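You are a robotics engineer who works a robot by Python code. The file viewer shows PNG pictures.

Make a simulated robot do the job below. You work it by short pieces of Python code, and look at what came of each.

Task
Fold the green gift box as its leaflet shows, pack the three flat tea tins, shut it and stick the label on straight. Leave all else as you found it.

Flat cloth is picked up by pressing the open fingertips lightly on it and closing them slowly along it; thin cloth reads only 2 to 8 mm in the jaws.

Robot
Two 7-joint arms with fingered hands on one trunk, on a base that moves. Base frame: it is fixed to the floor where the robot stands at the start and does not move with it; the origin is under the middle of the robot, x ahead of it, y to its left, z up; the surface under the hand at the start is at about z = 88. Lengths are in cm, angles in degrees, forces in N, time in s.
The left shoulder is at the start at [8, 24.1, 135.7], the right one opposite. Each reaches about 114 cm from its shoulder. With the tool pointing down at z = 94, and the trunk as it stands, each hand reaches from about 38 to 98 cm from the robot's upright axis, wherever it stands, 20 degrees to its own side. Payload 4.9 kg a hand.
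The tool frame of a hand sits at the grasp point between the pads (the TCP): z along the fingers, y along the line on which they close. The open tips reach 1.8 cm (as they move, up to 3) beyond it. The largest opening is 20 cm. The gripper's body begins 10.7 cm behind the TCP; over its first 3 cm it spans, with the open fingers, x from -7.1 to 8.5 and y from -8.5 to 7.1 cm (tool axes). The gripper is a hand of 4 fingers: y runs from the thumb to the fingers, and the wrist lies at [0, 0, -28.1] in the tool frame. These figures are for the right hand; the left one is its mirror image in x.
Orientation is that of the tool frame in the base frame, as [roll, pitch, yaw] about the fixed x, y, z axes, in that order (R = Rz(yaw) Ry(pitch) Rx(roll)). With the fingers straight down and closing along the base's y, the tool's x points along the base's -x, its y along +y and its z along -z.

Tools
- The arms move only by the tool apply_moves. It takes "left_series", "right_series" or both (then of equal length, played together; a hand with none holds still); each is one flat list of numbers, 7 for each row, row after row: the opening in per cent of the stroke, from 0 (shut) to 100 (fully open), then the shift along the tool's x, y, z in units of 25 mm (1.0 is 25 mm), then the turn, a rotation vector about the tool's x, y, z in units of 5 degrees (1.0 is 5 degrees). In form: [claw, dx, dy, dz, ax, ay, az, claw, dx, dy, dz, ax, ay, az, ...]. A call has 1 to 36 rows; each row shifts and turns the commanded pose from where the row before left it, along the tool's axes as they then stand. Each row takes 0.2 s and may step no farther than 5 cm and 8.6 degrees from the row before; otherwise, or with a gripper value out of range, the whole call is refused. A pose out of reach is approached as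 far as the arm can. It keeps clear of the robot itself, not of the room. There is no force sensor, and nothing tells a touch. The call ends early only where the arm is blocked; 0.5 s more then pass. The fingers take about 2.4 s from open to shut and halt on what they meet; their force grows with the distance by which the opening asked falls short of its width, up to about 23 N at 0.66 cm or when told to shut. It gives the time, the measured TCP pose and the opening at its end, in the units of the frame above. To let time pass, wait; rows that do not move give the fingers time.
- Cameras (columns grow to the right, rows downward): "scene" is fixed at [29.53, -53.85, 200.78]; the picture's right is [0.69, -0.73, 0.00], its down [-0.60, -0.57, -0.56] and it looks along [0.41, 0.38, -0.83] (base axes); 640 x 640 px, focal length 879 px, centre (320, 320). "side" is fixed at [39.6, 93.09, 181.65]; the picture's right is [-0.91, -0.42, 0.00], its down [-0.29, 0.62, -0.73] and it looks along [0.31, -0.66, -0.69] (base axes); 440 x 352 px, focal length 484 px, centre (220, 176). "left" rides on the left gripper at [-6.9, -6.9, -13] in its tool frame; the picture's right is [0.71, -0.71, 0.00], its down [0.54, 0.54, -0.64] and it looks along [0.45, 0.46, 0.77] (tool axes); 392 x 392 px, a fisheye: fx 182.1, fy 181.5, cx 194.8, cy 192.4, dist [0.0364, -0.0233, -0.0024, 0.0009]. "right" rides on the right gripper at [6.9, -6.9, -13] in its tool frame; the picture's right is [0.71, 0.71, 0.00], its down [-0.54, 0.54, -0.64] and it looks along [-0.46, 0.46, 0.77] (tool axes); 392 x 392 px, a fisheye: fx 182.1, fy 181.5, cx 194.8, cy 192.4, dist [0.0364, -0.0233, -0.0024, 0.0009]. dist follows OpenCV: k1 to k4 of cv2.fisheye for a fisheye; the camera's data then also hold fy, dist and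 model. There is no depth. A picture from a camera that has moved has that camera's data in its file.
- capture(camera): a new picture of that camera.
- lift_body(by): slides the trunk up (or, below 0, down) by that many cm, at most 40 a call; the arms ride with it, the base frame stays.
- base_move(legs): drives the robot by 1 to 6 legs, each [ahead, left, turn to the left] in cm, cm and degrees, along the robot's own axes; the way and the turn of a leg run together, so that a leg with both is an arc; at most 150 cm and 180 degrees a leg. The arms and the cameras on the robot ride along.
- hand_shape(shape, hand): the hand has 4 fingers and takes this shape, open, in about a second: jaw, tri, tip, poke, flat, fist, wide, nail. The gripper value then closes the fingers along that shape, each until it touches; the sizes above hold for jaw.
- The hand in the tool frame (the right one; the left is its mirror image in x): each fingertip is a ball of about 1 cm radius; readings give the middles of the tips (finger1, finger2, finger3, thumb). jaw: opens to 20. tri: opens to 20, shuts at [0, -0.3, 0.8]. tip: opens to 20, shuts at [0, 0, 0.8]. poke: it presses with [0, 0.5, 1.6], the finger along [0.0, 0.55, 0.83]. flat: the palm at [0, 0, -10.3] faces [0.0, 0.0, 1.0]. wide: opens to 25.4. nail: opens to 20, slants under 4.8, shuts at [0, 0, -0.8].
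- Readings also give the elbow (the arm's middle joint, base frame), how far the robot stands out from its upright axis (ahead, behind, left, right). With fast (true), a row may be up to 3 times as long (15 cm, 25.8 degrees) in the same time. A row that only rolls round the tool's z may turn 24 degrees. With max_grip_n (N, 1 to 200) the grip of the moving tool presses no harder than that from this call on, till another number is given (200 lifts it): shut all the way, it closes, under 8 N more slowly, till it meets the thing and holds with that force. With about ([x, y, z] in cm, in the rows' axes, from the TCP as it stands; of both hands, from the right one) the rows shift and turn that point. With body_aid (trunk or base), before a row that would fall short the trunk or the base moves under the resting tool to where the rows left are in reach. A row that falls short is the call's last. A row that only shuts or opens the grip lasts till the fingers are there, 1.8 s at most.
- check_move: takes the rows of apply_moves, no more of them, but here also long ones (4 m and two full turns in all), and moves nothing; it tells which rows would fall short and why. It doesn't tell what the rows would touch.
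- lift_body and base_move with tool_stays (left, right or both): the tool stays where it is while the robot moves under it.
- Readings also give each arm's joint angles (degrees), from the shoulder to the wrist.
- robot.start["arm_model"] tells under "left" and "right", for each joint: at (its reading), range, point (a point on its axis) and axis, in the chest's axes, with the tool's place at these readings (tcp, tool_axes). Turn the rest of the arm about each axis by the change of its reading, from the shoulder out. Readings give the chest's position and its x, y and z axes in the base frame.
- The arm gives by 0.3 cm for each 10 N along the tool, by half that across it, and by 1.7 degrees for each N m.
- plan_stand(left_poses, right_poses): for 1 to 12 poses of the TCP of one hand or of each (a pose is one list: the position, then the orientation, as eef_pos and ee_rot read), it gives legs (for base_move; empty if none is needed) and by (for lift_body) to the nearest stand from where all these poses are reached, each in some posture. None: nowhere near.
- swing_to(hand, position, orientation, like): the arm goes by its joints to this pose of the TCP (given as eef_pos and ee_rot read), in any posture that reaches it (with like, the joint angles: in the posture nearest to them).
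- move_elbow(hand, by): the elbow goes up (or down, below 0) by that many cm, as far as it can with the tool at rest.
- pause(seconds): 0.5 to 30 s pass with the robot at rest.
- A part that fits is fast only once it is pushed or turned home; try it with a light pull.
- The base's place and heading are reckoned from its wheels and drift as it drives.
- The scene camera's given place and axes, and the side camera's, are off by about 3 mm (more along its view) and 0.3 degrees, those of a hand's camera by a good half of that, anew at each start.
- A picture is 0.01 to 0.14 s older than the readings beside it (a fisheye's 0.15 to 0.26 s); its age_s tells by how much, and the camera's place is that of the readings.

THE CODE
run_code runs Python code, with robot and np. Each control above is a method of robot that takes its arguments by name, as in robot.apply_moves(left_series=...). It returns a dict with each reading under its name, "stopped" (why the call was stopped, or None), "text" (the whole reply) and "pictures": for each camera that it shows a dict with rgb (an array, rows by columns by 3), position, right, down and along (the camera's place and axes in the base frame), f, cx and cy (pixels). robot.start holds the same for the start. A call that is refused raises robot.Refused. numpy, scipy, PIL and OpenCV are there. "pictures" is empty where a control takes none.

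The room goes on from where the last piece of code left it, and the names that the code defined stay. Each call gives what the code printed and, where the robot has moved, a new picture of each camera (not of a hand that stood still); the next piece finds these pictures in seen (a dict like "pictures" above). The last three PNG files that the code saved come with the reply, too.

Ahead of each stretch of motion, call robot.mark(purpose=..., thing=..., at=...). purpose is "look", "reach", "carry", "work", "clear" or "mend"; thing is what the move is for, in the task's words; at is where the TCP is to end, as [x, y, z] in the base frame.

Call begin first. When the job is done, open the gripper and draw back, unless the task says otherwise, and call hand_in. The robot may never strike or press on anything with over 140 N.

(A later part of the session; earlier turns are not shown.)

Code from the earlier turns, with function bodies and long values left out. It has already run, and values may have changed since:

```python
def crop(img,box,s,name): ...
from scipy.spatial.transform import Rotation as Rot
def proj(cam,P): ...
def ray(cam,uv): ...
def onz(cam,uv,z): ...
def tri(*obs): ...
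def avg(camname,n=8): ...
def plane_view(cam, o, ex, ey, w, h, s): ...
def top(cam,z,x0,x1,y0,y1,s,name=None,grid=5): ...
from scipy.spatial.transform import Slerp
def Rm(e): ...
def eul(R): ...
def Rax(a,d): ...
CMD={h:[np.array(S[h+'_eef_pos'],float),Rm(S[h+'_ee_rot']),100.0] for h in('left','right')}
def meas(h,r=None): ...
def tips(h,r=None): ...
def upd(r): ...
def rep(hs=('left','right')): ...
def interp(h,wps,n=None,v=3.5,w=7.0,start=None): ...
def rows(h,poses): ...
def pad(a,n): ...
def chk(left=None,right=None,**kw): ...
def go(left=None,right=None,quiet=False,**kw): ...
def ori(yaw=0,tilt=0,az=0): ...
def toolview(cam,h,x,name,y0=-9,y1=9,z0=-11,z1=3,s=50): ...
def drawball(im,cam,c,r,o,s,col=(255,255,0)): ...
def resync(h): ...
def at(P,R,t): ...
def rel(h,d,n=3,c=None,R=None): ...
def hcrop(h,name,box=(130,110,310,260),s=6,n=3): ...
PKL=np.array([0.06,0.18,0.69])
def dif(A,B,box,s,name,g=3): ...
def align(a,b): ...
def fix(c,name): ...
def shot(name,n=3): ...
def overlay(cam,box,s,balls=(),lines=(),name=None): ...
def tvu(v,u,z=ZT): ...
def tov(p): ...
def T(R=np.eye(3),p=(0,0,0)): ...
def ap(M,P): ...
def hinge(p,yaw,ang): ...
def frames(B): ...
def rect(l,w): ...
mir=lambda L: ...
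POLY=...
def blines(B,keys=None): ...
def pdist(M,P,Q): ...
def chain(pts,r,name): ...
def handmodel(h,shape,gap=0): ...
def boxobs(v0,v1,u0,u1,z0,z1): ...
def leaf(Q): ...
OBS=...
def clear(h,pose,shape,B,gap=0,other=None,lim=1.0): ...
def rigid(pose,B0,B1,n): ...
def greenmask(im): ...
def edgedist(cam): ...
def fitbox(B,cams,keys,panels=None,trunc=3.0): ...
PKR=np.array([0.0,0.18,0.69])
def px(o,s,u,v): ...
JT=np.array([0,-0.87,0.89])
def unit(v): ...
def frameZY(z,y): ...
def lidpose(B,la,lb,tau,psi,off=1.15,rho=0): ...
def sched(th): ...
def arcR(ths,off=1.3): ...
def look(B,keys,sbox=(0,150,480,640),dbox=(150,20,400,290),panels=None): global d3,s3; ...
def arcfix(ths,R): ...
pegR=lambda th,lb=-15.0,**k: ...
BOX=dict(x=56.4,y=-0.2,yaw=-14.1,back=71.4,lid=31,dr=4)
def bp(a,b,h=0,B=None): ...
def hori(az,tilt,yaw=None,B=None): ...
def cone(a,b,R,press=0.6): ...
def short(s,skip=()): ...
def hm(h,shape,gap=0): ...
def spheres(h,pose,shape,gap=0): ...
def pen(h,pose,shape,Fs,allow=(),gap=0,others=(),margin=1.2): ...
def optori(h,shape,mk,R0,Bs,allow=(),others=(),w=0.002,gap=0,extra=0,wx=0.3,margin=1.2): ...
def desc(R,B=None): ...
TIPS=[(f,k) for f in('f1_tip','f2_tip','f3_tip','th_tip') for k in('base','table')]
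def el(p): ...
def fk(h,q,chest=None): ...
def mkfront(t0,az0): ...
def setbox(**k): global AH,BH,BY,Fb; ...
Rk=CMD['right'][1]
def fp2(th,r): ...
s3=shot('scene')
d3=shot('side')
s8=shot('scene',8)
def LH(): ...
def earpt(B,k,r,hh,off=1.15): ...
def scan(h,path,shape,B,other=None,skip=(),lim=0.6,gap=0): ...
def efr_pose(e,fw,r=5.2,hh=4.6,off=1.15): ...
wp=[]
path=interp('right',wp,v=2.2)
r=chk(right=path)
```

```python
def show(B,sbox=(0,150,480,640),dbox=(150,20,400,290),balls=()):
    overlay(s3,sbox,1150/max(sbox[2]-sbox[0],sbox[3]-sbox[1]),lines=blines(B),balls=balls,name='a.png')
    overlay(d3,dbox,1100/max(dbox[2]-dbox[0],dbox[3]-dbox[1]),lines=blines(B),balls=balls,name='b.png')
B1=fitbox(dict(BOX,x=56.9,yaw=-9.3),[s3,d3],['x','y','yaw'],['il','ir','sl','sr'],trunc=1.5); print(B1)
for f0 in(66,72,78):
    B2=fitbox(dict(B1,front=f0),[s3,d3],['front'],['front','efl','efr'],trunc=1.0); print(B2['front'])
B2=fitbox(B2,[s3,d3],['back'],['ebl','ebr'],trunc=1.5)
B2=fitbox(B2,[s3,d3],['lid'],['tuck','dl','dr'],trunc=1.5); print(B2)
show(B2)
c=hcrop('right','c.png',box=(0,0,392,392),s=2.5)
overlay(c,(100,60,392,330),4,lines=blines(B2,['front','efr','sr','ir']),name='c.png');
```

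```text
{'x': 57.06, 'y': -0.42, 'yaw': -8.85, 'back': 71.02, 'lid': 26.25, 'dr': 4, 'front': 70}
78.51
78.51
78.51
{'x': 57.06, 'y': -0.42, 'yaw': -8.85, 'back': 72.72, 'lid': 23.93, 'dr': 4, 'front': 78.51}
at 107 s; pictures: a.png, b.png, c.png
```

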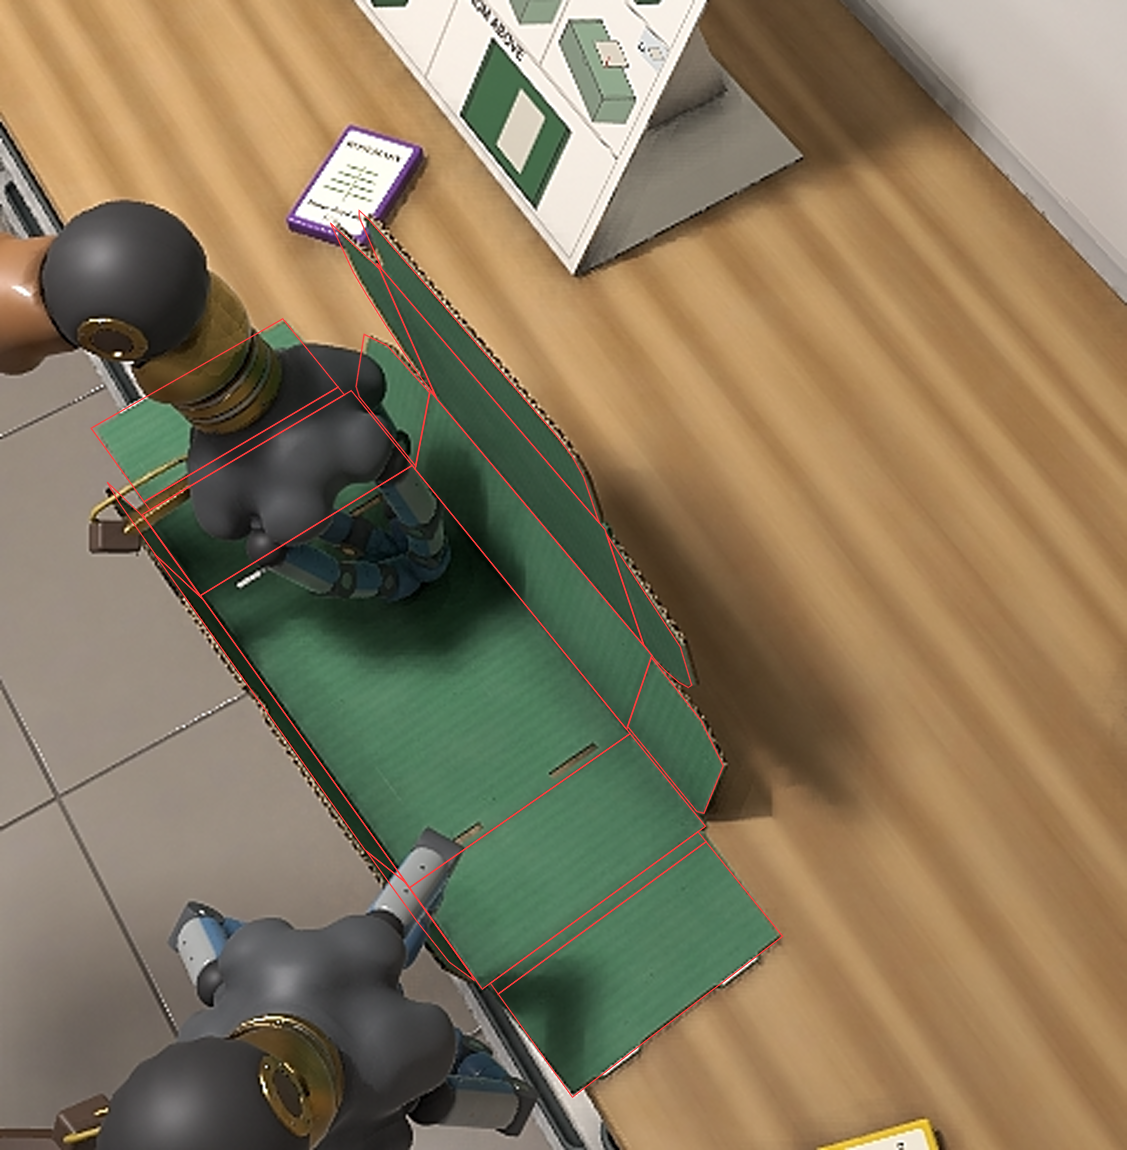

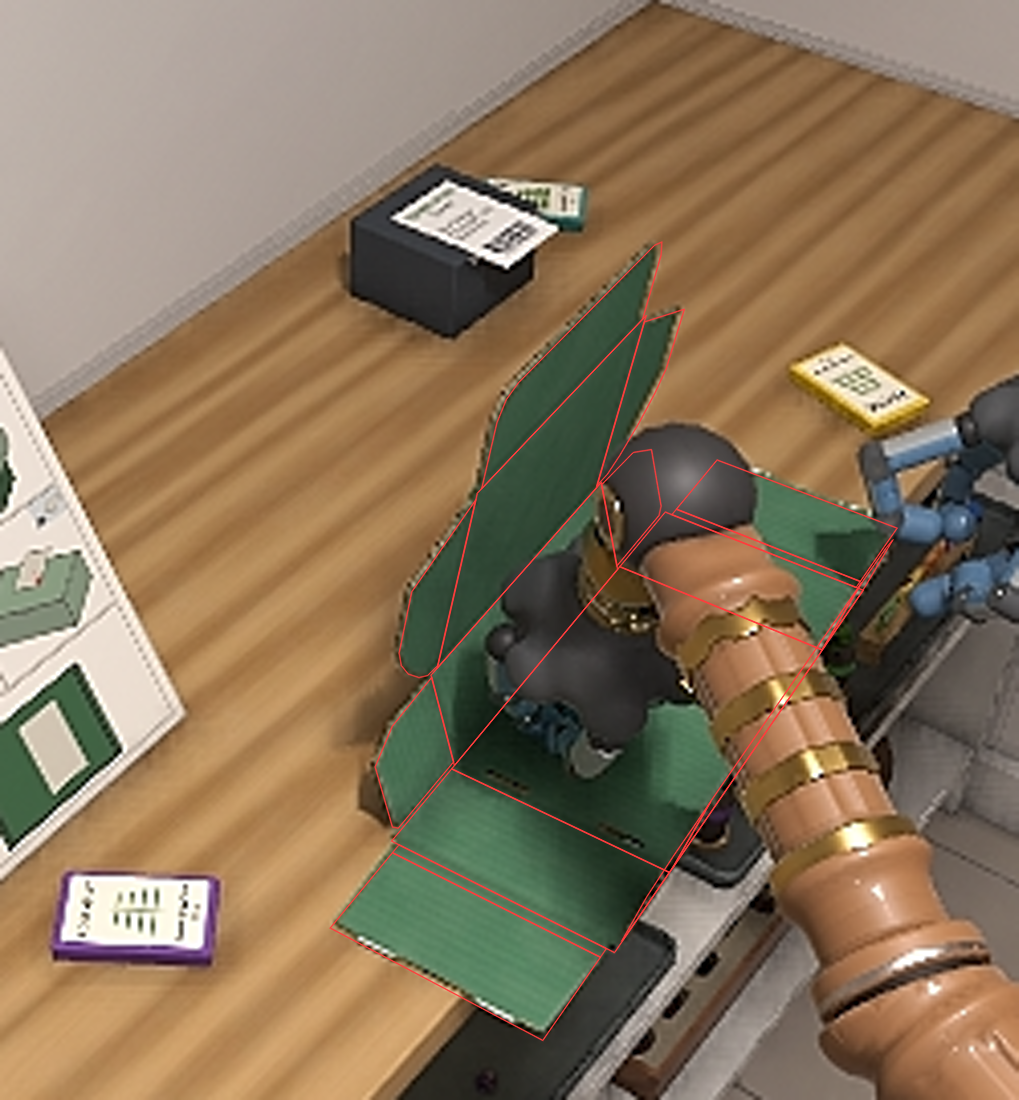

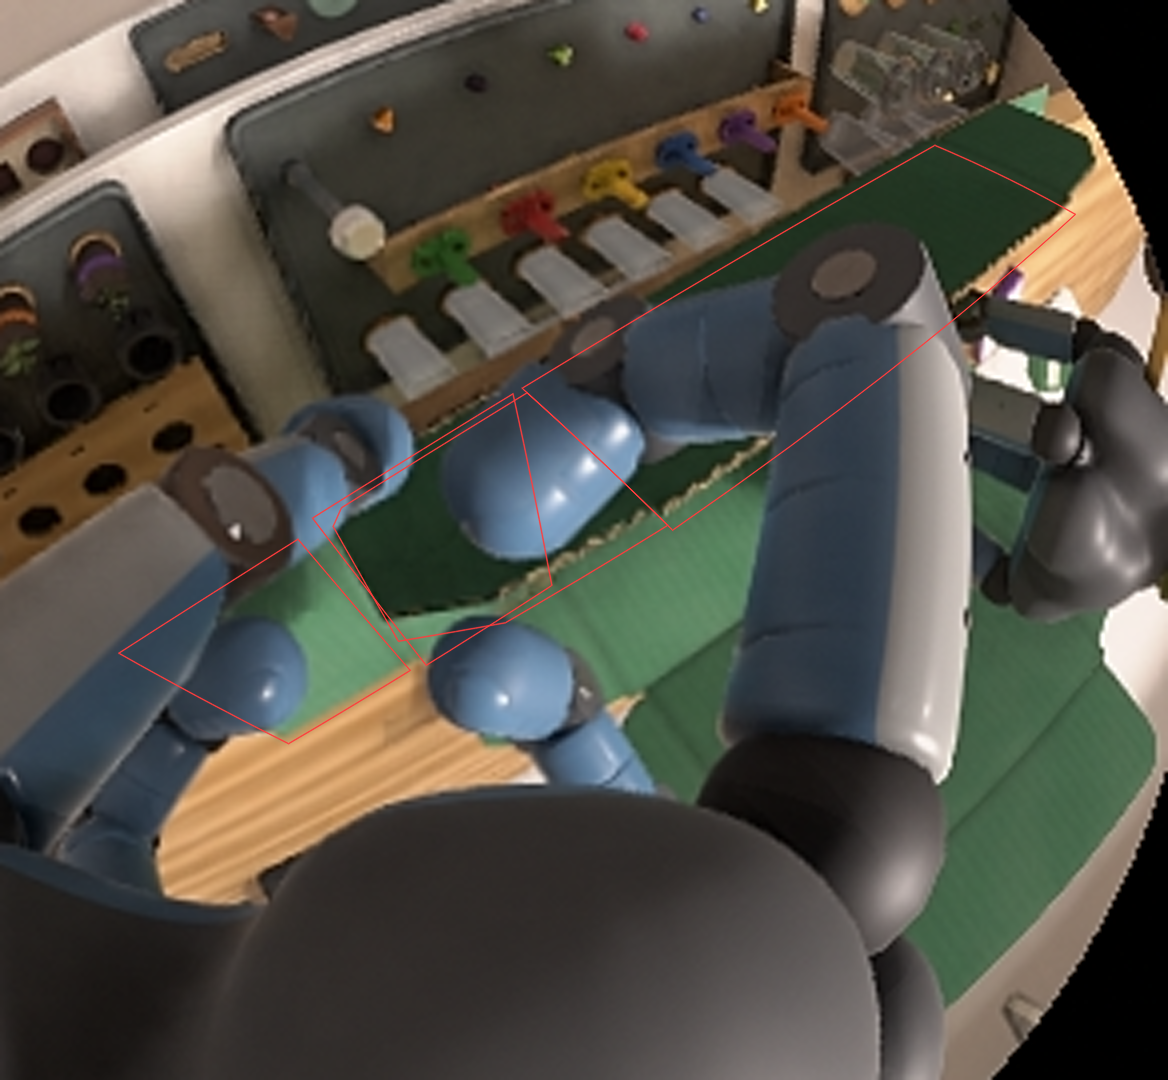

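```python
setbox(x=57.06,y=-0.42,yaw=-8.85,back=72.5,lid=24.5,front=77)
resync('right')
sch=[(0,77),(12,85),(35,86),(60,83),(85,78),(110,73),(125,70),(139,67)]
PB=[efr_pose(e,fw) for e,fw in sch]
for (P,B),(e,fw) in zip(PB,sch): print(e,P[0].round(1),'|',clear('right',P,'poke',B,other=LH()))
path=interp('right',[P for P,B in PB],v=1.4)
r=chk(right=path); print(len(path))
if 'every row' in r['text']:
    robot.mark(purpose='work',thing='front right ear of the gift box',at=list(path[-1][0]))
    go(right=path)
    s3=shot('scene'); d3=shot('side'); B=PB[-1][1]; show(B,balls=[tips('right')[3]] if False else ())
    c=avg('right',3); overlay(c,(60,60,392,330),3.5,lines=blines(B,['front','efr','sr','ir']),name='c.png')
```

```text
0 [ 44.3 -15.7  92.8] | th_tip/efr:-0.0
12 [ 46.  -16.1  93.2] | th_tip/efr:-0.0
35 [ 48.2 -16.1  93.3] | th_tip/efr:-0.0
60 [ 50.1 -15.1  93.7] | th_tip/efr:-0.0
85 [ 51.1 -13.3  94.2] | th_tip/efr:-0.0
110 [ 51.2 -11.   94.6] | th_tip/efr:-0.0
125 [50.9 -9.6 94.6] | th_tip/efr:-0.0
139 [50.2 -8.3 94.5] | th_tip/efr:-0.0
every row is in reach
right fingertips at the last pose, as now bent (base frame): [[46.9, -8.9, 98.4], [51.2, -7.1, 99.6], [53.4, -11.0, 97.6], [50.3, -7.8, 94.0]]
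15
t 110.1 stopped None
right poke p [50.32 -8.1  94.58] err [0.16 0.21 0.05] rerr [ 0.09 -0.11  0.05] gap 0.02 q [50.3, 85.3, -126.1, 122.6, 68.9, -35.3, 5.7] elb [38.79, -56.14, 139.85]
   tips tool [[3.42, 0.01, -3.84], [0.03, 3.42, -3.87], [-3.44, 0.0, -3.8], [0.04, 0.12, 0.64]]
   tips base [[46.95, -8.9, 98.38], [51.24, -7.06, 99.55], [53.46, -10.89, 97.52], [50.34, -7.69, 94.07]]
at 110 s; pictures: scene, right, side, a.png, b.png, c.png
```

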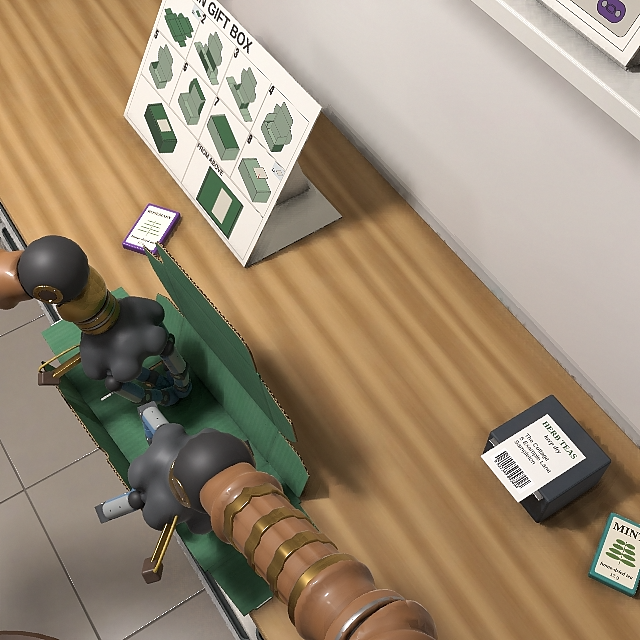

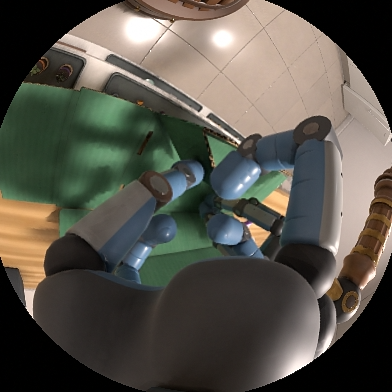

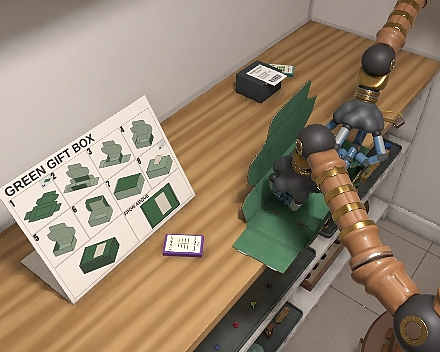

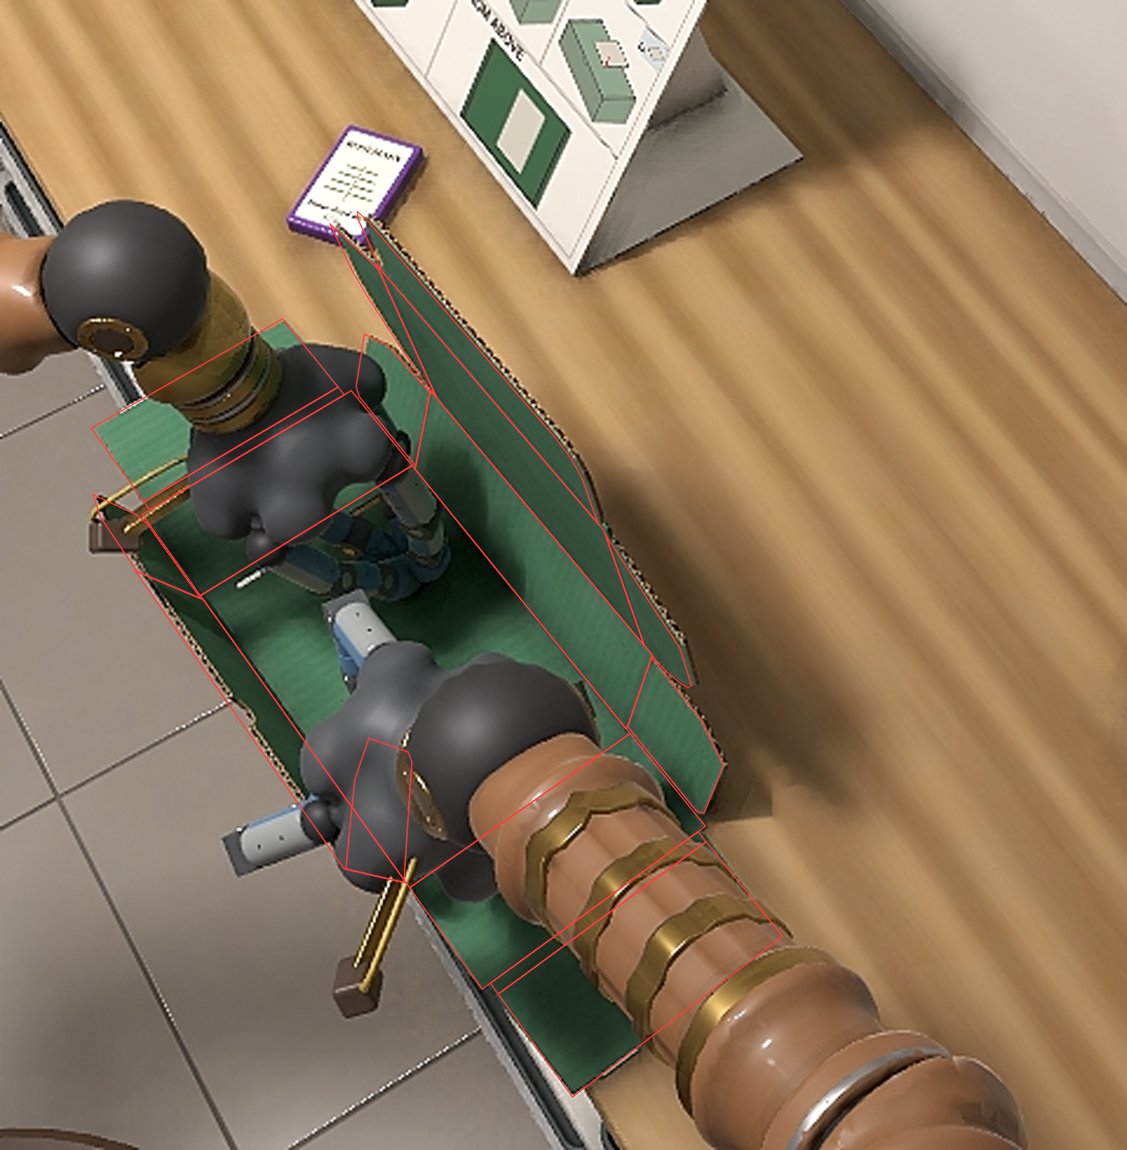

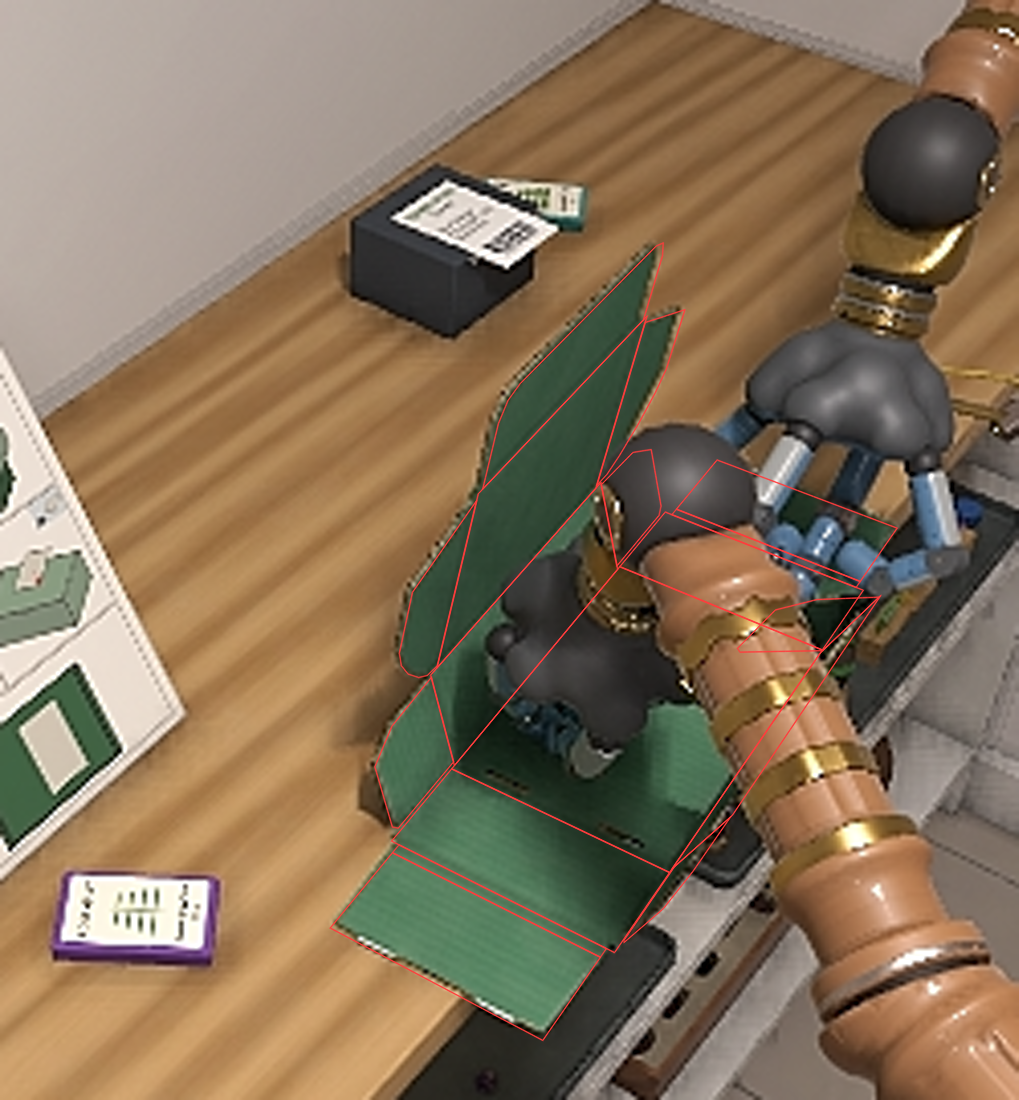

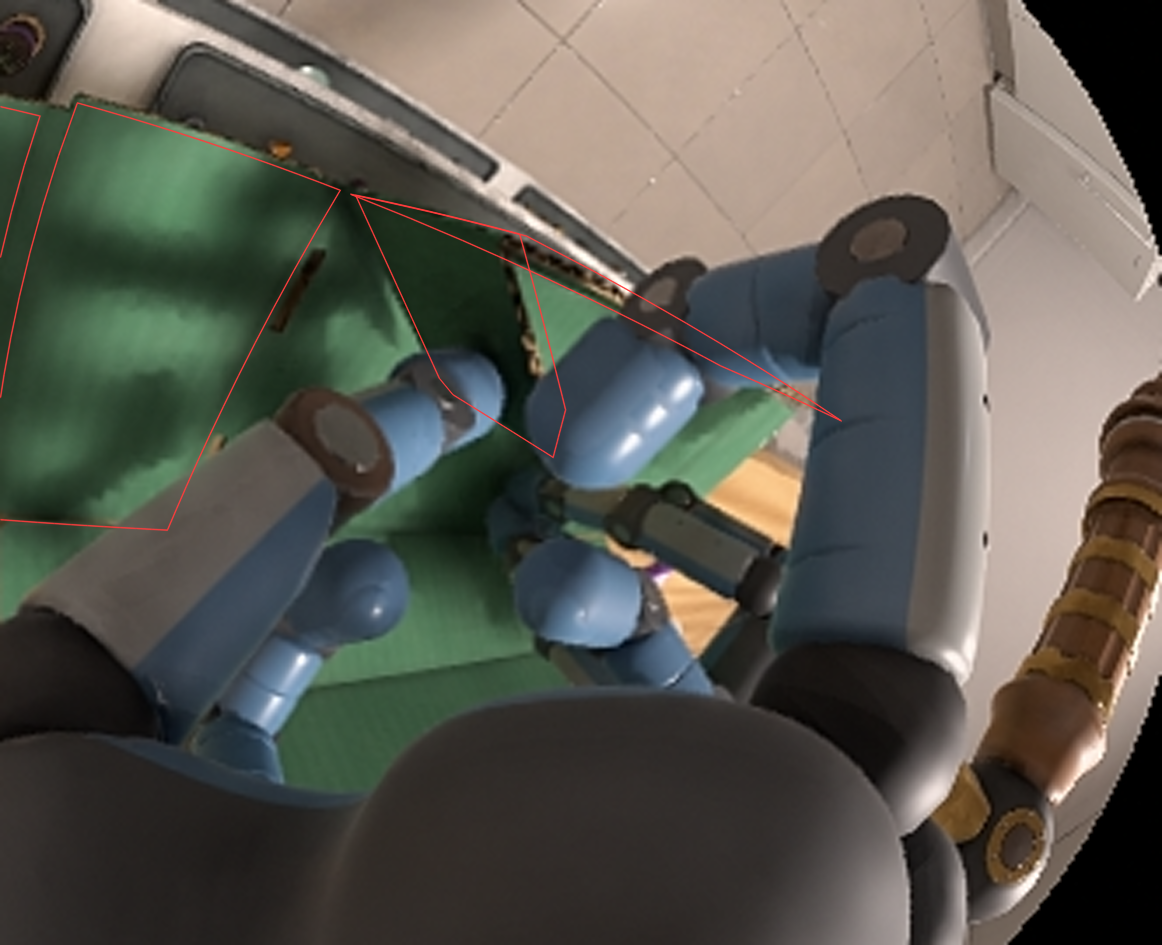

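```python
setbox(efr=72)
LIDABS=BOX['back']+BOX['lid']
def others(h):
    return [spheres(h,CMD[h],'jaw',0)]
def gridori(h,shape,mk,B,allow,azs,tilts,yaws,oth,top=4,margin=1.2,pref=None):
    Fs=[frames(B)]; res=[]
    for az in azs:
        for t in tilts:
            for dy in yaws:
                R=hori(az,t,az+dy); c=pen(h,mk(R),shape,Fs,allow,0,oth,margin)+0.0004*dy*dy/10+0.0005*(t-30)**2/10
                res.append((round(c,2),az,t,dy))
    res.sort(); return res[:top]
for e,bw in[(-8,72.5),(0,72.5),(30,84),(60,80),(90,73),(115,67),(137,62)]:
    B=dict(BOX,back=bw,ebr=max(e,0)); P=earpt(dict(B,ebr=e),'ebr',5.8,3.8)
    print(e,gridori('right','poke',lambda R:[at(P,R,PKR),R,100],B,[('th_tip','ebr')],range(30,140,15),(25,35,45,55,65),(-45,-20,0,20,45),others('left'),top=6))
```

```text
-8 [(np.float64(0.03), 120, 45, -20), (np.float64(0.05), 120, 55, -20), (np.float64(0.05), 135, 55, -20), (np.float64(0.05), 135, 55, 20), (np.float64(0.08), 105, 35, 45), (np.float64(0.08), 120, 35, 45)]
0 [(np.float64(0.05), 135, 55, 20), (np.float64(0.08), 135, 55, -20), (np.float64(0.08), 135, 65, -20), (np.float64(0.09), 135, 35, 45), (np.float64(0.09), 135, 45, 45), (np.float64(0.09), 135, 65, 0)]
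30 [(np.float64(0.05), 120, 55, 20), (np.float64(0.05), 135, 55, 20), (np.float64(0.07), 105, 55, 20), (np.float64(0.08), 105, 35, 45), (np.float64(0.08), 105, 65, -20), (np.float64(0.09), 90, 45, 45)]
60 [(np.float64(0.03), 60, 45, 20), (np.float64(0.03), 75, 45, 20), (np.float64(0.03), 75, 55, 0), (np.float64(0.03), 90, 45, 20), (np.float64(0.05), 60, 55, 20), (np.float64(0.05), 75, 55, 20)]
90 [(np.float64(0.0), 45, 35, 0), (np.float64(0.02), 30, 35, 20), (np.float64(0.04), 30, 25, 20), (np.float64(0.09), 90, 65, 0), (np.float64(0.2), 45, 55, -20), (np.float64(0.23), 45, 45, 0)]
115 [(np.float64(0.0), 45, 25, 0), (np.float64(0.0), 45, 35, 0), (np.float64(0.01), 60, 45, 0), (np.float64(0.03), 30, 35, 20), (np.float64(0.03), 60, 45, -20), (np.float64(0.03), 60, 55, 0)]
137 [(np.float64(0.01), 45, 35, 0), (np.float64(0.02), 30, 35, 20), (np.float64(0.03), 60, 45, -20), (np.float64(0.08), 60, 35, -20), (np.float64(0.08), 75, 55, -20), (np.float64(0.11), 30, 35, 0)]
at 110 s; pictures: none, as the robot has not moved
```

```python
def cands(azs,tilts,dys):
    C=[(az,t,dy) for az in azs for t in tilts for dy in dys]; Rs=[hori(az,t,az+dy) for az,t,dy in C]; return C,Rs
def fastpen(h,shape,P,tipv,Rs,B,allow,oth,margin=1.2,gap=0,panels=None):
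    H,N=hm(h,shape,gap); N=np.array(N); F=frames(B); Ra=np.array(Rs)
    Q=(P+np.einsum('nij,mj->nmi',Ra,H[:,:3]-np.array(tipv))).reshape(-1,3); r=np.tile(H[:,3],len(Rs)); c=np.zeros(len(Q))
    for k in (panels or POLY):
        m=np.full(len(H),margin)
        for n,kk in allow:
            if kk==k: m[np.char.startswith(N,n)]=-0.1
        c+=np.maximum(np.tile(m,len(Rs))-(pdist(F[k],POLY[k],Q)-r),0)**2
    for k,f in OBS.items():
        m=np.full(len(H),margin)
        for n,kk in allow:
            if kk==k: m[np.char.startswith(N,n)]=-1
        c+=np.maximum(np.tile(m,len(Rs))-(f(Q)-r),0)**2
    from scipy.spatial import cKDTree
    for Q2,r2,_ in oth:
        d,i=cKDTree(Q2).query(Q,k=6); d=(d-r2[i]).min(1)-r; c+=0.3*np.maximum(3.0-d,0)**2
    return c.reshape(len(Rs),-1).sum(1)
def viterbi(costs,Rs,R0=None,w=0.0004,w0=0.0001):
    q=Rot.from_matrix(Rs).as_quat(); D=np.degrees(2*np.arccos(np.clip(np.abs(q@q.T),0,1)))**2
    acc=costs[0]+(0 if R0 is None else w0*np.degrees(2*np.arccos(np.clip(np.abs(q@Rot.from_matrix(R0).as_quat()),0,1)))**2); bk=[]
    for c in costs[1:]:
        M=acc[None,:]+w*D; i=M.argmin(1); bk.append(i); acc=M[np.arange(len(i)),i]+c
    j=int(acc.argmin()); out=[j]
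    for i in bk[::-1]: j=int(i[j]); out.append(j)
    return out[::-1]
C,Rs=cands(range(30,141,10),(25,32,39,46,53,60),(-45,-30,-15,0,15,30,45))
sch=[(-22,72.5),(-8,72.5),(5,78),(20,84),(40,83),(60,80),(80,75),(100,70),(120,66),(139,62)]
PT=[];BS=[];costs=[]
for e,bw in sch:
    B=dict(BOX,back=bw,ebr=max(e,0)); r=np.interp(e,[-22,0,60,139],[6.2,5.9,5.8,5.4]); P=earpt(dict(B,ebr=e),'ebr',r,3.8); PT.append(P); BS.append(B)
    costs.append(fastpen('right','poke',P,PKR,Rs,B,[('th_tip','ebr')],others('left'))+0.00005*np.array([(t-30)**2 for a,t,d in C]))
idx=viterbi(costs,Rs,CMD['right'][1])
WP=[]
for (e,bw),P,B,i,c in zip(sch,PT,BS,idx,costs):
    W=[at(P,Rs[i],PKR),Rs[i],100]; WP.append(W); print(e,C[i],round(c[i],2),W[0].round(1),clear('right',W,'poke',B,other=LH()))
```

```text
-22 (120, 46, -15) 0.01 [ 66.6 -19.5  91.1] 
-8 (120, 53, -15) 0.03 [ 65.2 -19.8  91.4] th_tip/ebr:0.8
5 (120, 60, -15) 0.06 [ 63.6 -19.8  91.9] th_tip/ebr:-0.0
20 (110, 60, -15) 0.05 [ 61.6 -19.5  92.2] th_tip/ebr:-0.0
40 (90, 53, 15) 0.03 [ 59.7 -18.5  92.5] th_tip/ebr:-0.0
60 (90, 53, 15) 0.03 [ 58.6 -17.   92.9] th_tip/ebr:-0.0
80 (90, 53, 0) 0.03 [ 58.3 -15.1  93.4] th_tip/ebr:-0.0
100 (80, 46, -15) 0.08 [ 58.6 -13.1  94. ] f1/efr:1.0 th_tip/ebr:-0.0
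120 (70, 46, -15) 0.01 [ 59.6 -11.3  94.1] th_tip/ebr:-0.0
139 (60, 46, -15) 0.01 [60.9 -9.9 93.9] th_tip/ebr:-0.0
at 110 s; pictures: none, as the robot has not moved
```

```python
ORI=[(120,50,-15),(120,53,-15),(118,57,-15),(110,57,-10),(98,55,0),(90,54,5),(84,52,0),(78,48,-10),(70,46,-15),(62,45,-15)]
WP=[]
for (e,bw),P,B,(az,t,dy) in zip(sch,PT,BS,ORI):
    R=hori(az,t,az+dy); W=[at(P,R,PKR),R,100]; WP.append(W); print(e,W[0].round(1),clear('right',W,'poke',B,other=LH()))
def pk(P,az,t,dy,h='right'):
    R=hori(az,t,az+dy); return [at(P,R,PKR if h=='right' else PKL),R,100]
resync('right')
tr=[pk(earpt(dict(BOX,front=71,efr=118),'efr',5.4,4.6),97,30,-15),pk(earpt(dict(BOX,front=75,efr=92),'efr',5.8,4.5),101,34,-15),pk(earpt(dict(BOX,front=77,efr=66),'efr',6.6,4.3),106,39,-15),
    pk(bp(3,-21,4.6),114,46,-15),pk(bp(9.3,-21.3,3.8),120,50,-15),pk(bp(11,-19.2,3.5),120,52,-15),pk(earpt(dict(BOX,ebr=-5),'ebr',5.9,3.8),120,53,-15)]
path=interp('right',tr,v=2.6)
scan('right',path[3:],'poke',BOX,LH(),lim=0.8)
r=chk(right=path+interp('right',WP[2:],v=1.4,start=path[-1])[:36-len(path)]); print(len(path))
```

```text
-22 [ 66.6 -19.6  91. ] 
-8 [ 65.2 -19.8  91.4] th_tip/ebr:0.8
5 [ 63.6 -19.8  91.9] th/ebr:1.0 th_tip/ebr:-0.0
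20 [ 61.6 -19.4  92.2] th_tip/ebr:-0.0 f2/dr:0.7
40 [ 59.8 -18.5  92.5] th_tip/ebr:-0.0 f2/dr:-1.0
60 [ 58.6 -17.   92.9] th_tip/ebr:-0.0
80 [ 58.2 -15.1  93.5] f1/efr:1.0 th_tip/ebr:-0.0
100 [ 58.6 -13.1  94. ] f1/efr:0.4 f1_tip/efr:0.7 th_tip/ebr:-0.0
120 [ 59.6 -11.3  94.1] th_tip/ebr:-0.0
139 [61.  -9.9 93.9] th_tip/ebr:-0.0
0 [ 51.5 -15.2  94. ] th_tip/efr:0.3
10 [ 64.9 -19.8  91.5] th_tip/ebr:0.5
every row is in reach
right fingertips at the last pose, as now bent (base frame): [[57.0, -9.6, 97.3], [61.3, -10.8, 99.1], [61.6, -14.6, 96.0], [61.2, -9.5, 93.6]]
14
at 110 s; pictures: scene, side
```

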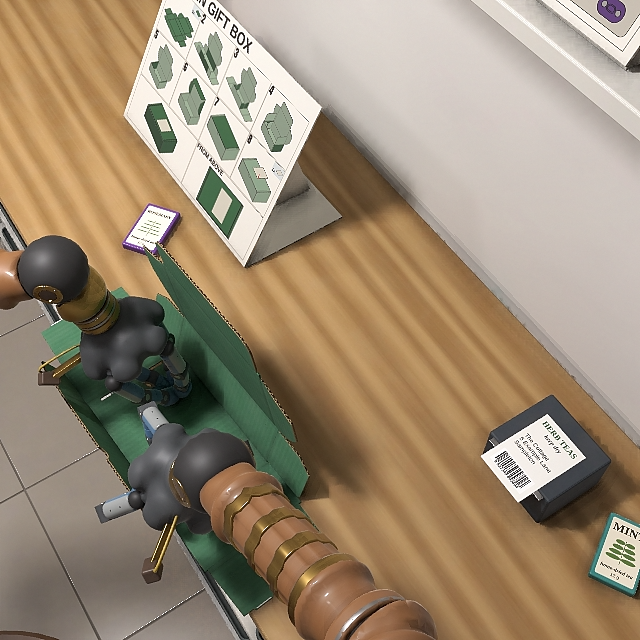

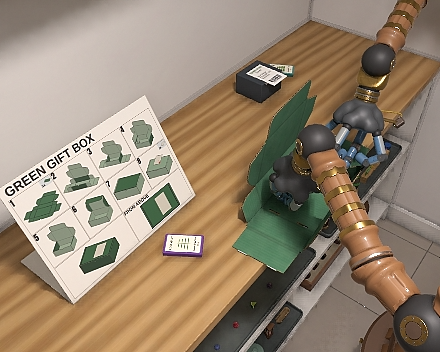

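```python
ORI=[(120,52,-10),(120,57,-8),(118,61,-5),(111,63,0),(100,62,8),(92,57,10),(86,53,2),(80,48,-12),(70,46,-15),(62,45,-15)]
def ebr_pose(e,dbw=0):
    es=[s[0] for s in sch]; bw=np.interp(e,es,[s[1] for s in sch])+dbw; o=[np.interp(e,es,[x[i] for x in ORI]) for i in range(3)]
    B=dict(BOX,back=bw,ebr=max(e,0)); r=np.interp(e,[-22,0,60,139],[6.2,6.0,5.9,5.4])
    return pk(earpt(dict(B,ebr=e),'ebr',r,3.9),*o),B
for e in range(-10,140,7):
    W,B=ebr_pose(e); s=short(clear('right',W,'poke',B,other=LH(),lim=0.8),['th_tip/ebr'])
    if s: print(e,s)
tr=[pk(earpt(dict(BOX,front=71,efr=118),'efr',5.4,4.6),97,30,-15),pk(earpt(dict(BOX,front=75,efr=92),'efr',5.8,4.5),101,34,-15),pk(earpt(dict(BOX,front=77,efr=66),'efr',6.6,4.3),106,39,-15),
    pk(bp(3,-21.2,4.6),114,47,-13),pk(bp(9.6,-21.6,3.8),120,53,-10),pk(bp(11.1,-19.4,3.5),120,56,-8),ebr_pose(-7)[0]]
path=interp('right',tr,v=2.4)
bad=scan('right',path[5:],'poke',BOX,LH(),lim=0.5)
r=chk(right=path)
if 'every row' in r['text']:
    robot.mark(purpose='reach',thing='back right ear of the gift box',at=list(path[-1][0]))
    go(right=path); s3=shot('scene'); d3=shot('side')
    B2=fitbox(BOX,[s3,d3],['front','efr'],['front','efl','efr'],trunc=1.5); print(B2); show(B2)
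```

```text
18 cam/thyme:0.8
25 f2/dr:0.6 cam/thyme:0.6
32 f2/dr:0.2 cam/thyme:0.6
39 f2/dr:0.5 cam/thyme:0.7
88 f1/efr:0.2 f1_tip/efr:0.7
95 f1/efr:0.0 f1_tip/efr:0.5
every row is in reach
right fingertips at the last pose, as now bent (base frame): [[63.0, -23.9, 94.1], [66.1, -21.1, 96.6], [69.6, -21.9, 93.3], [64.9, -19.4, 91.3]]
t 114.1 stopped None
right poke p [ 65.05 -20.    91.54] err [-0.1  -0.07  0.04] rerr [ 0.04 -0.02  0.11] gap 0.02 q [48.9, 64.1, -105.4, 62.3, 131.9, -77.0, -103.4] elb [37.21, -51.48, 125.38]
   tips tool [[3.42, 0.01, -3.84], [0.03, 3.42, -3.87], [-3.44, 0.0, -3.8], [0.0, 0.03, 0.8]]
   tips base [[62.96, -24.0, 94.01], [65.96, -21.18, 96.49], [69.47, -21.99, 93.2], [64.81, -19.36, 91.13]]
{'x': 57.06, 'y': -0.42, 'yaw': -8.85, 'back': 72.5, 'lid': 24.5, 'dr': 4, 'front': 70.42, 'efr': 70.29}
at 114 s; pictures: scene, right, side, a.png, b.png
```

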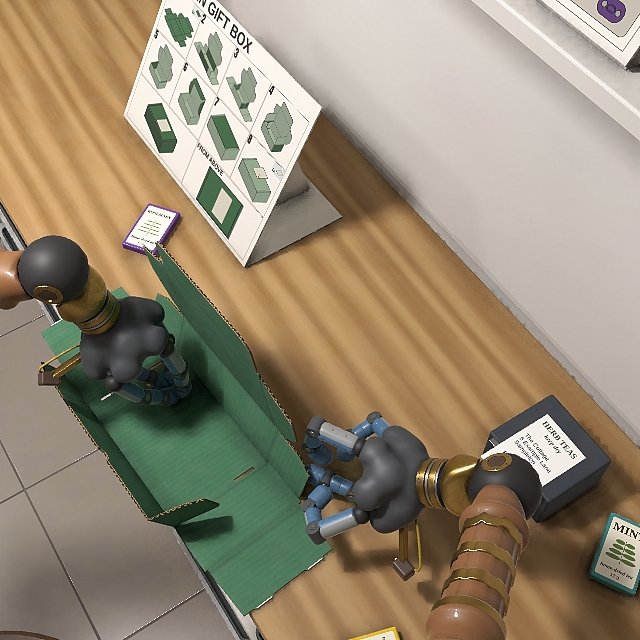

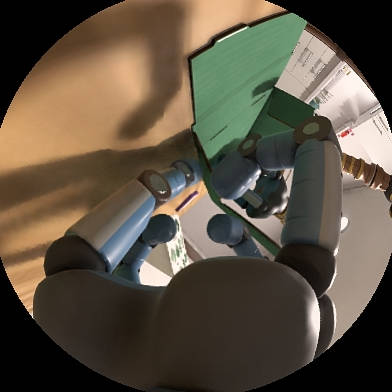

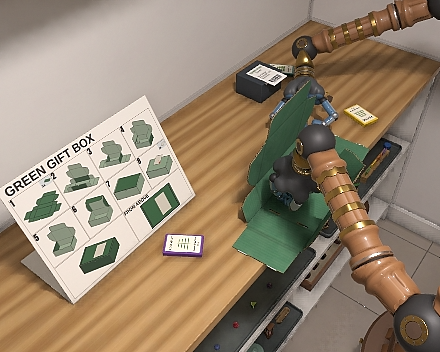

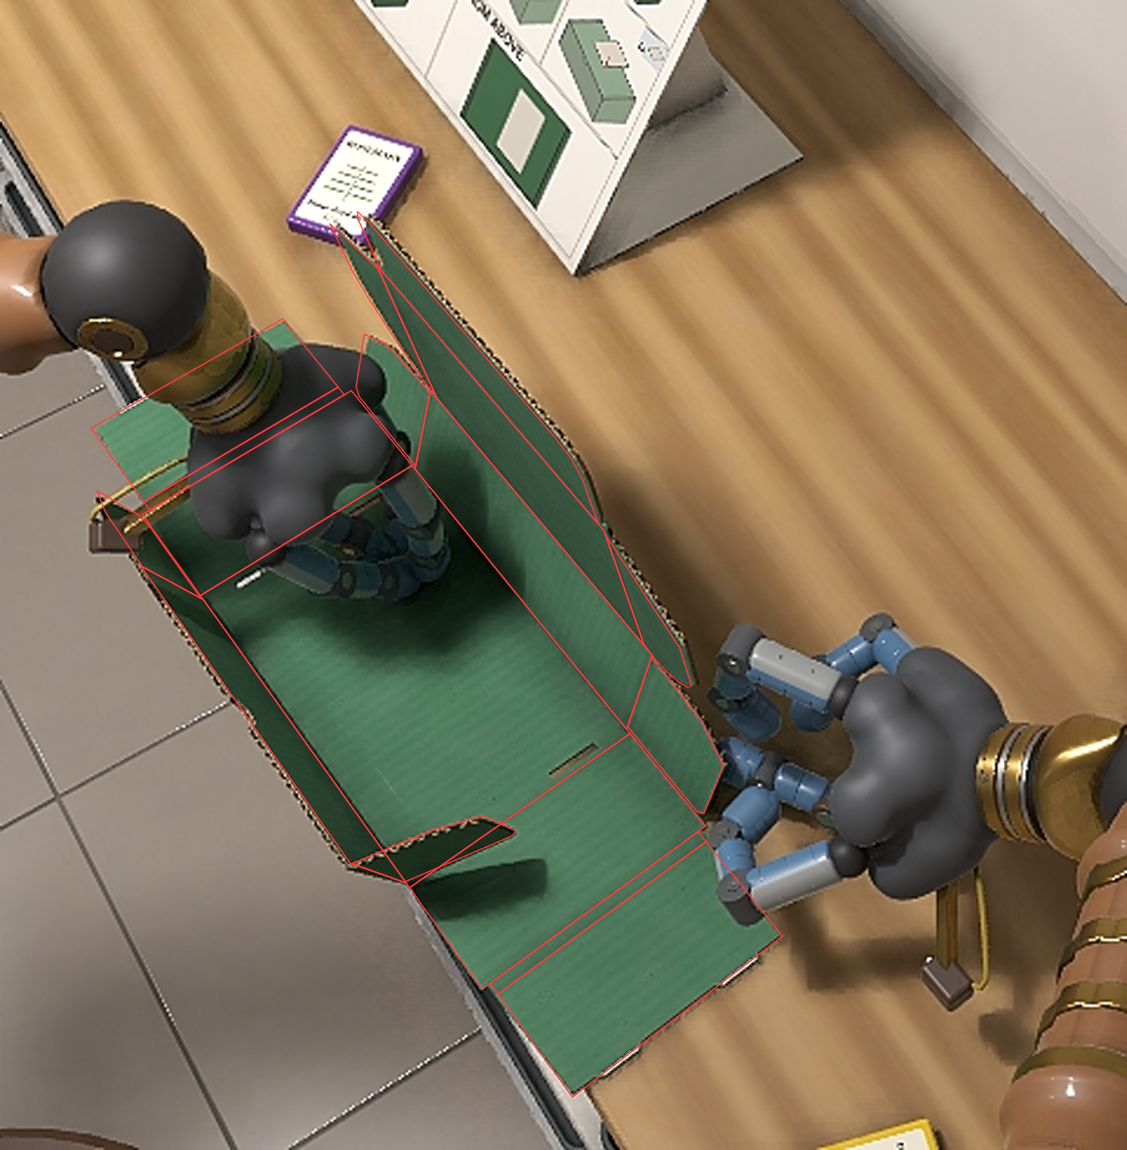

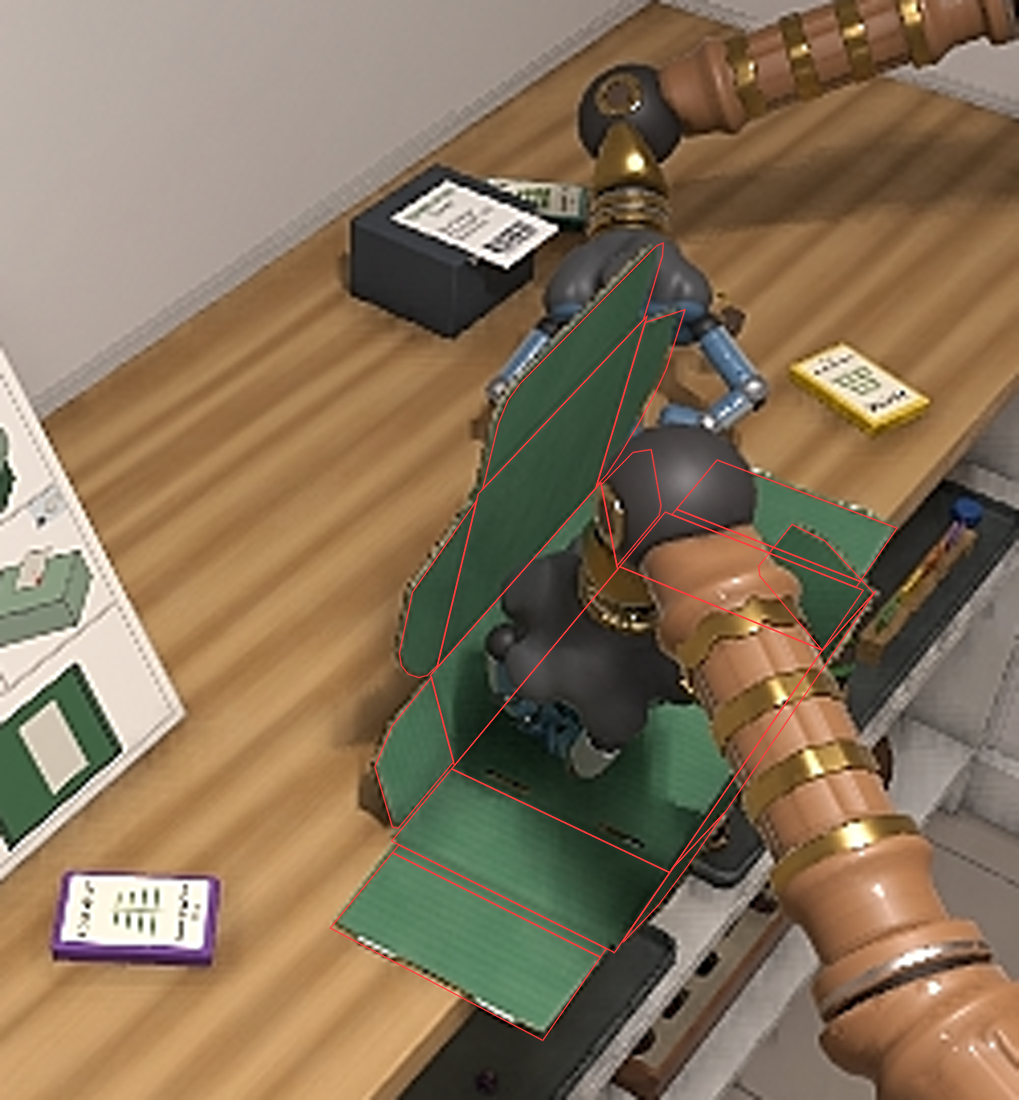

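```python
setbox(front=69.5,efr=70)
print([c.cell_contents for c in OBS['thyme'].__closure__])
top(s3,89.5,42,64,-52,-30,30,'c.png')
C,Rs=cands(range(50,136,6),(42,46,50,54,58,62),(-36,-28,-20,-12,-4,4,12,20,28,36))
es=[-7,3,12,22,32,42,55,70,85,100,118,139]; PT=[];BS=[];costs=[]
for e in es:
    W,B=ebr_pose(e); P=W[0]+W[1]@PKR; PT.append(P); BS.append(B)
    c=fastpen('right','poke',P,PKR,Rs,B,[('th_tip','ebr')],others('left'),margin=1.2,panels=['ebr','efr','dr','lid','back','sr','ir'])
    cam=P+np.array(Rs)@(np.array([7.2,-7.2,-13.6])-PKR); c+=2*np.maximum(1.8-(OBS['thyme'](cam)-1.7),0)**2
    costs.append(c)
idx=viterbi(costs,Rs,CMD['right'][1],w=0.001,w0=0.01)
WP=[]
for e,P,B,i,c in zip(es,PT,BS,idx,costs):
    W=[at(P,Rs[i],PKR),Rs[i],100]; WP.append(W); print(e,C[i],round(c[i],2),W[0].round(1),clear('right',W,'poke',B,other=LH(),lim=1.3))
```

```text
[-33, -23, 3, 15, 88, 89.7]
-7 (116, 58, -4) 0.0 [ 65.1 -19.9  91.5] th_tip/ebr:0.7
3 (122, 62, 4) 0.0 [ 63.9 -19.9  91.9] th_tip/ebr:-0.0
12 (122, 62, 12) 0.0 [ 62.8 -19.7  92.1] th_tip/ebr:-0.0 cam/table:1.3
22 (122, 58, 20) 0.0 [ 61.6 -19.4  92.3] th_tip/ebr:-0.0 f2/dr:1.3
32 (116, 54, 20) 0.0 [ 60.6 -19.   92.5] th_tip/ebr:-0.0
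42 (110, 54, 20) 0.0 [ 59.8 -18.4  92.6] th_tip/ebr:-0.0
55 (110, 58, 12) 0.0 [ 59.  -17.4  92.8] th_tip/ebr:-0.0
70 (104, 62, 4) 0.0 [ 58.5 -16.1  93.2] th_tip/ebr:-0.0
85 (98, 62, -4) 0.0 [ 58.4 -14.7  93.6] th_tip/ebr:-0.0
100 (98, 62, -20) 0.03 [ 58.8 -13.2  93.9] f1/efr:1.1 th_tip/ebr:-0.0 f2/dr:1.1
118 (86, 62, -20) 0.0 [ 59.6 -11.6  94. ] th_tip/ebr:-0.0
139 (74, 58, -20) 0.0 [ 61.1 -10.   93.8] f3/back:1.2 f3/ebr:1.2 th_tip/ebr:-0.0 f3/dr:1.2
at 114 s; pictures: c.png
```

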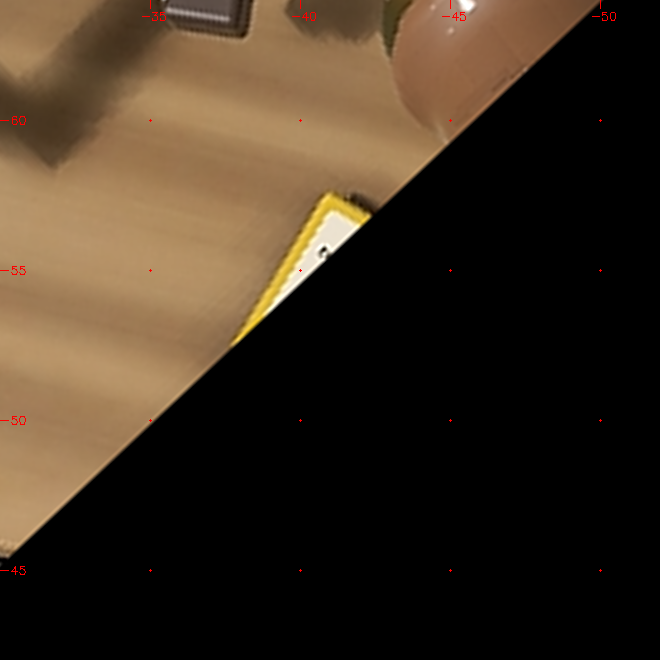

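```python
resync('right')
path=interp('right',WP[1:],v=1.4,w=5.5)
r=chk(right=path); print(len(path))
if 'every row' in r['text']:
    robot.mark(purpose='work',thing='back right ear of the gift box',at=list(path[-1][0]))
    go(right=path)
    s3=shot('scene'); d3=shot('side'); B=BS[-1]; show(B)
    c=avg('right',3); overlay(c,(60,30,392,330),3.5,lines=blines(B,['back','efr','ebr','sr','ir']),name='c.png')
```

```text
every row is in reach
right fingertips at the last pose, as now bent (base frame): [[57.1, -11.0, 96.9], [61.5, -11.9, 98.7], [62.5, -14.8, 94.9], [61.4, -9.3, 93.4]]
26
t 119.8 stopped None
right poke p [ 61.09 -10.05  93.85] err [ 0.03 -0.04  0.01] rerr [-0.1  -0.01 -0.01] gap 0.02 q [61.4, 75.4, -130.1, 108.9, 122.8, -3.5, -45.7] elb [31.3, -59.9, 131.81]
   tips tool [[3.42, 0.01, -3.84], [0.03, 3.42, -3.87], [-3.44, 0.0, -3.8], [0.0, 0.03, 0.8]]
   tips base [[57.07, -11.08, 96.89], [61.46, -11.95, 98.64], [62.41, -14.9, 94.87], [61.39, -9.43, 93.45]]
at 120 s; pictures: scene, right, side, a.png, b.png, c.png
```

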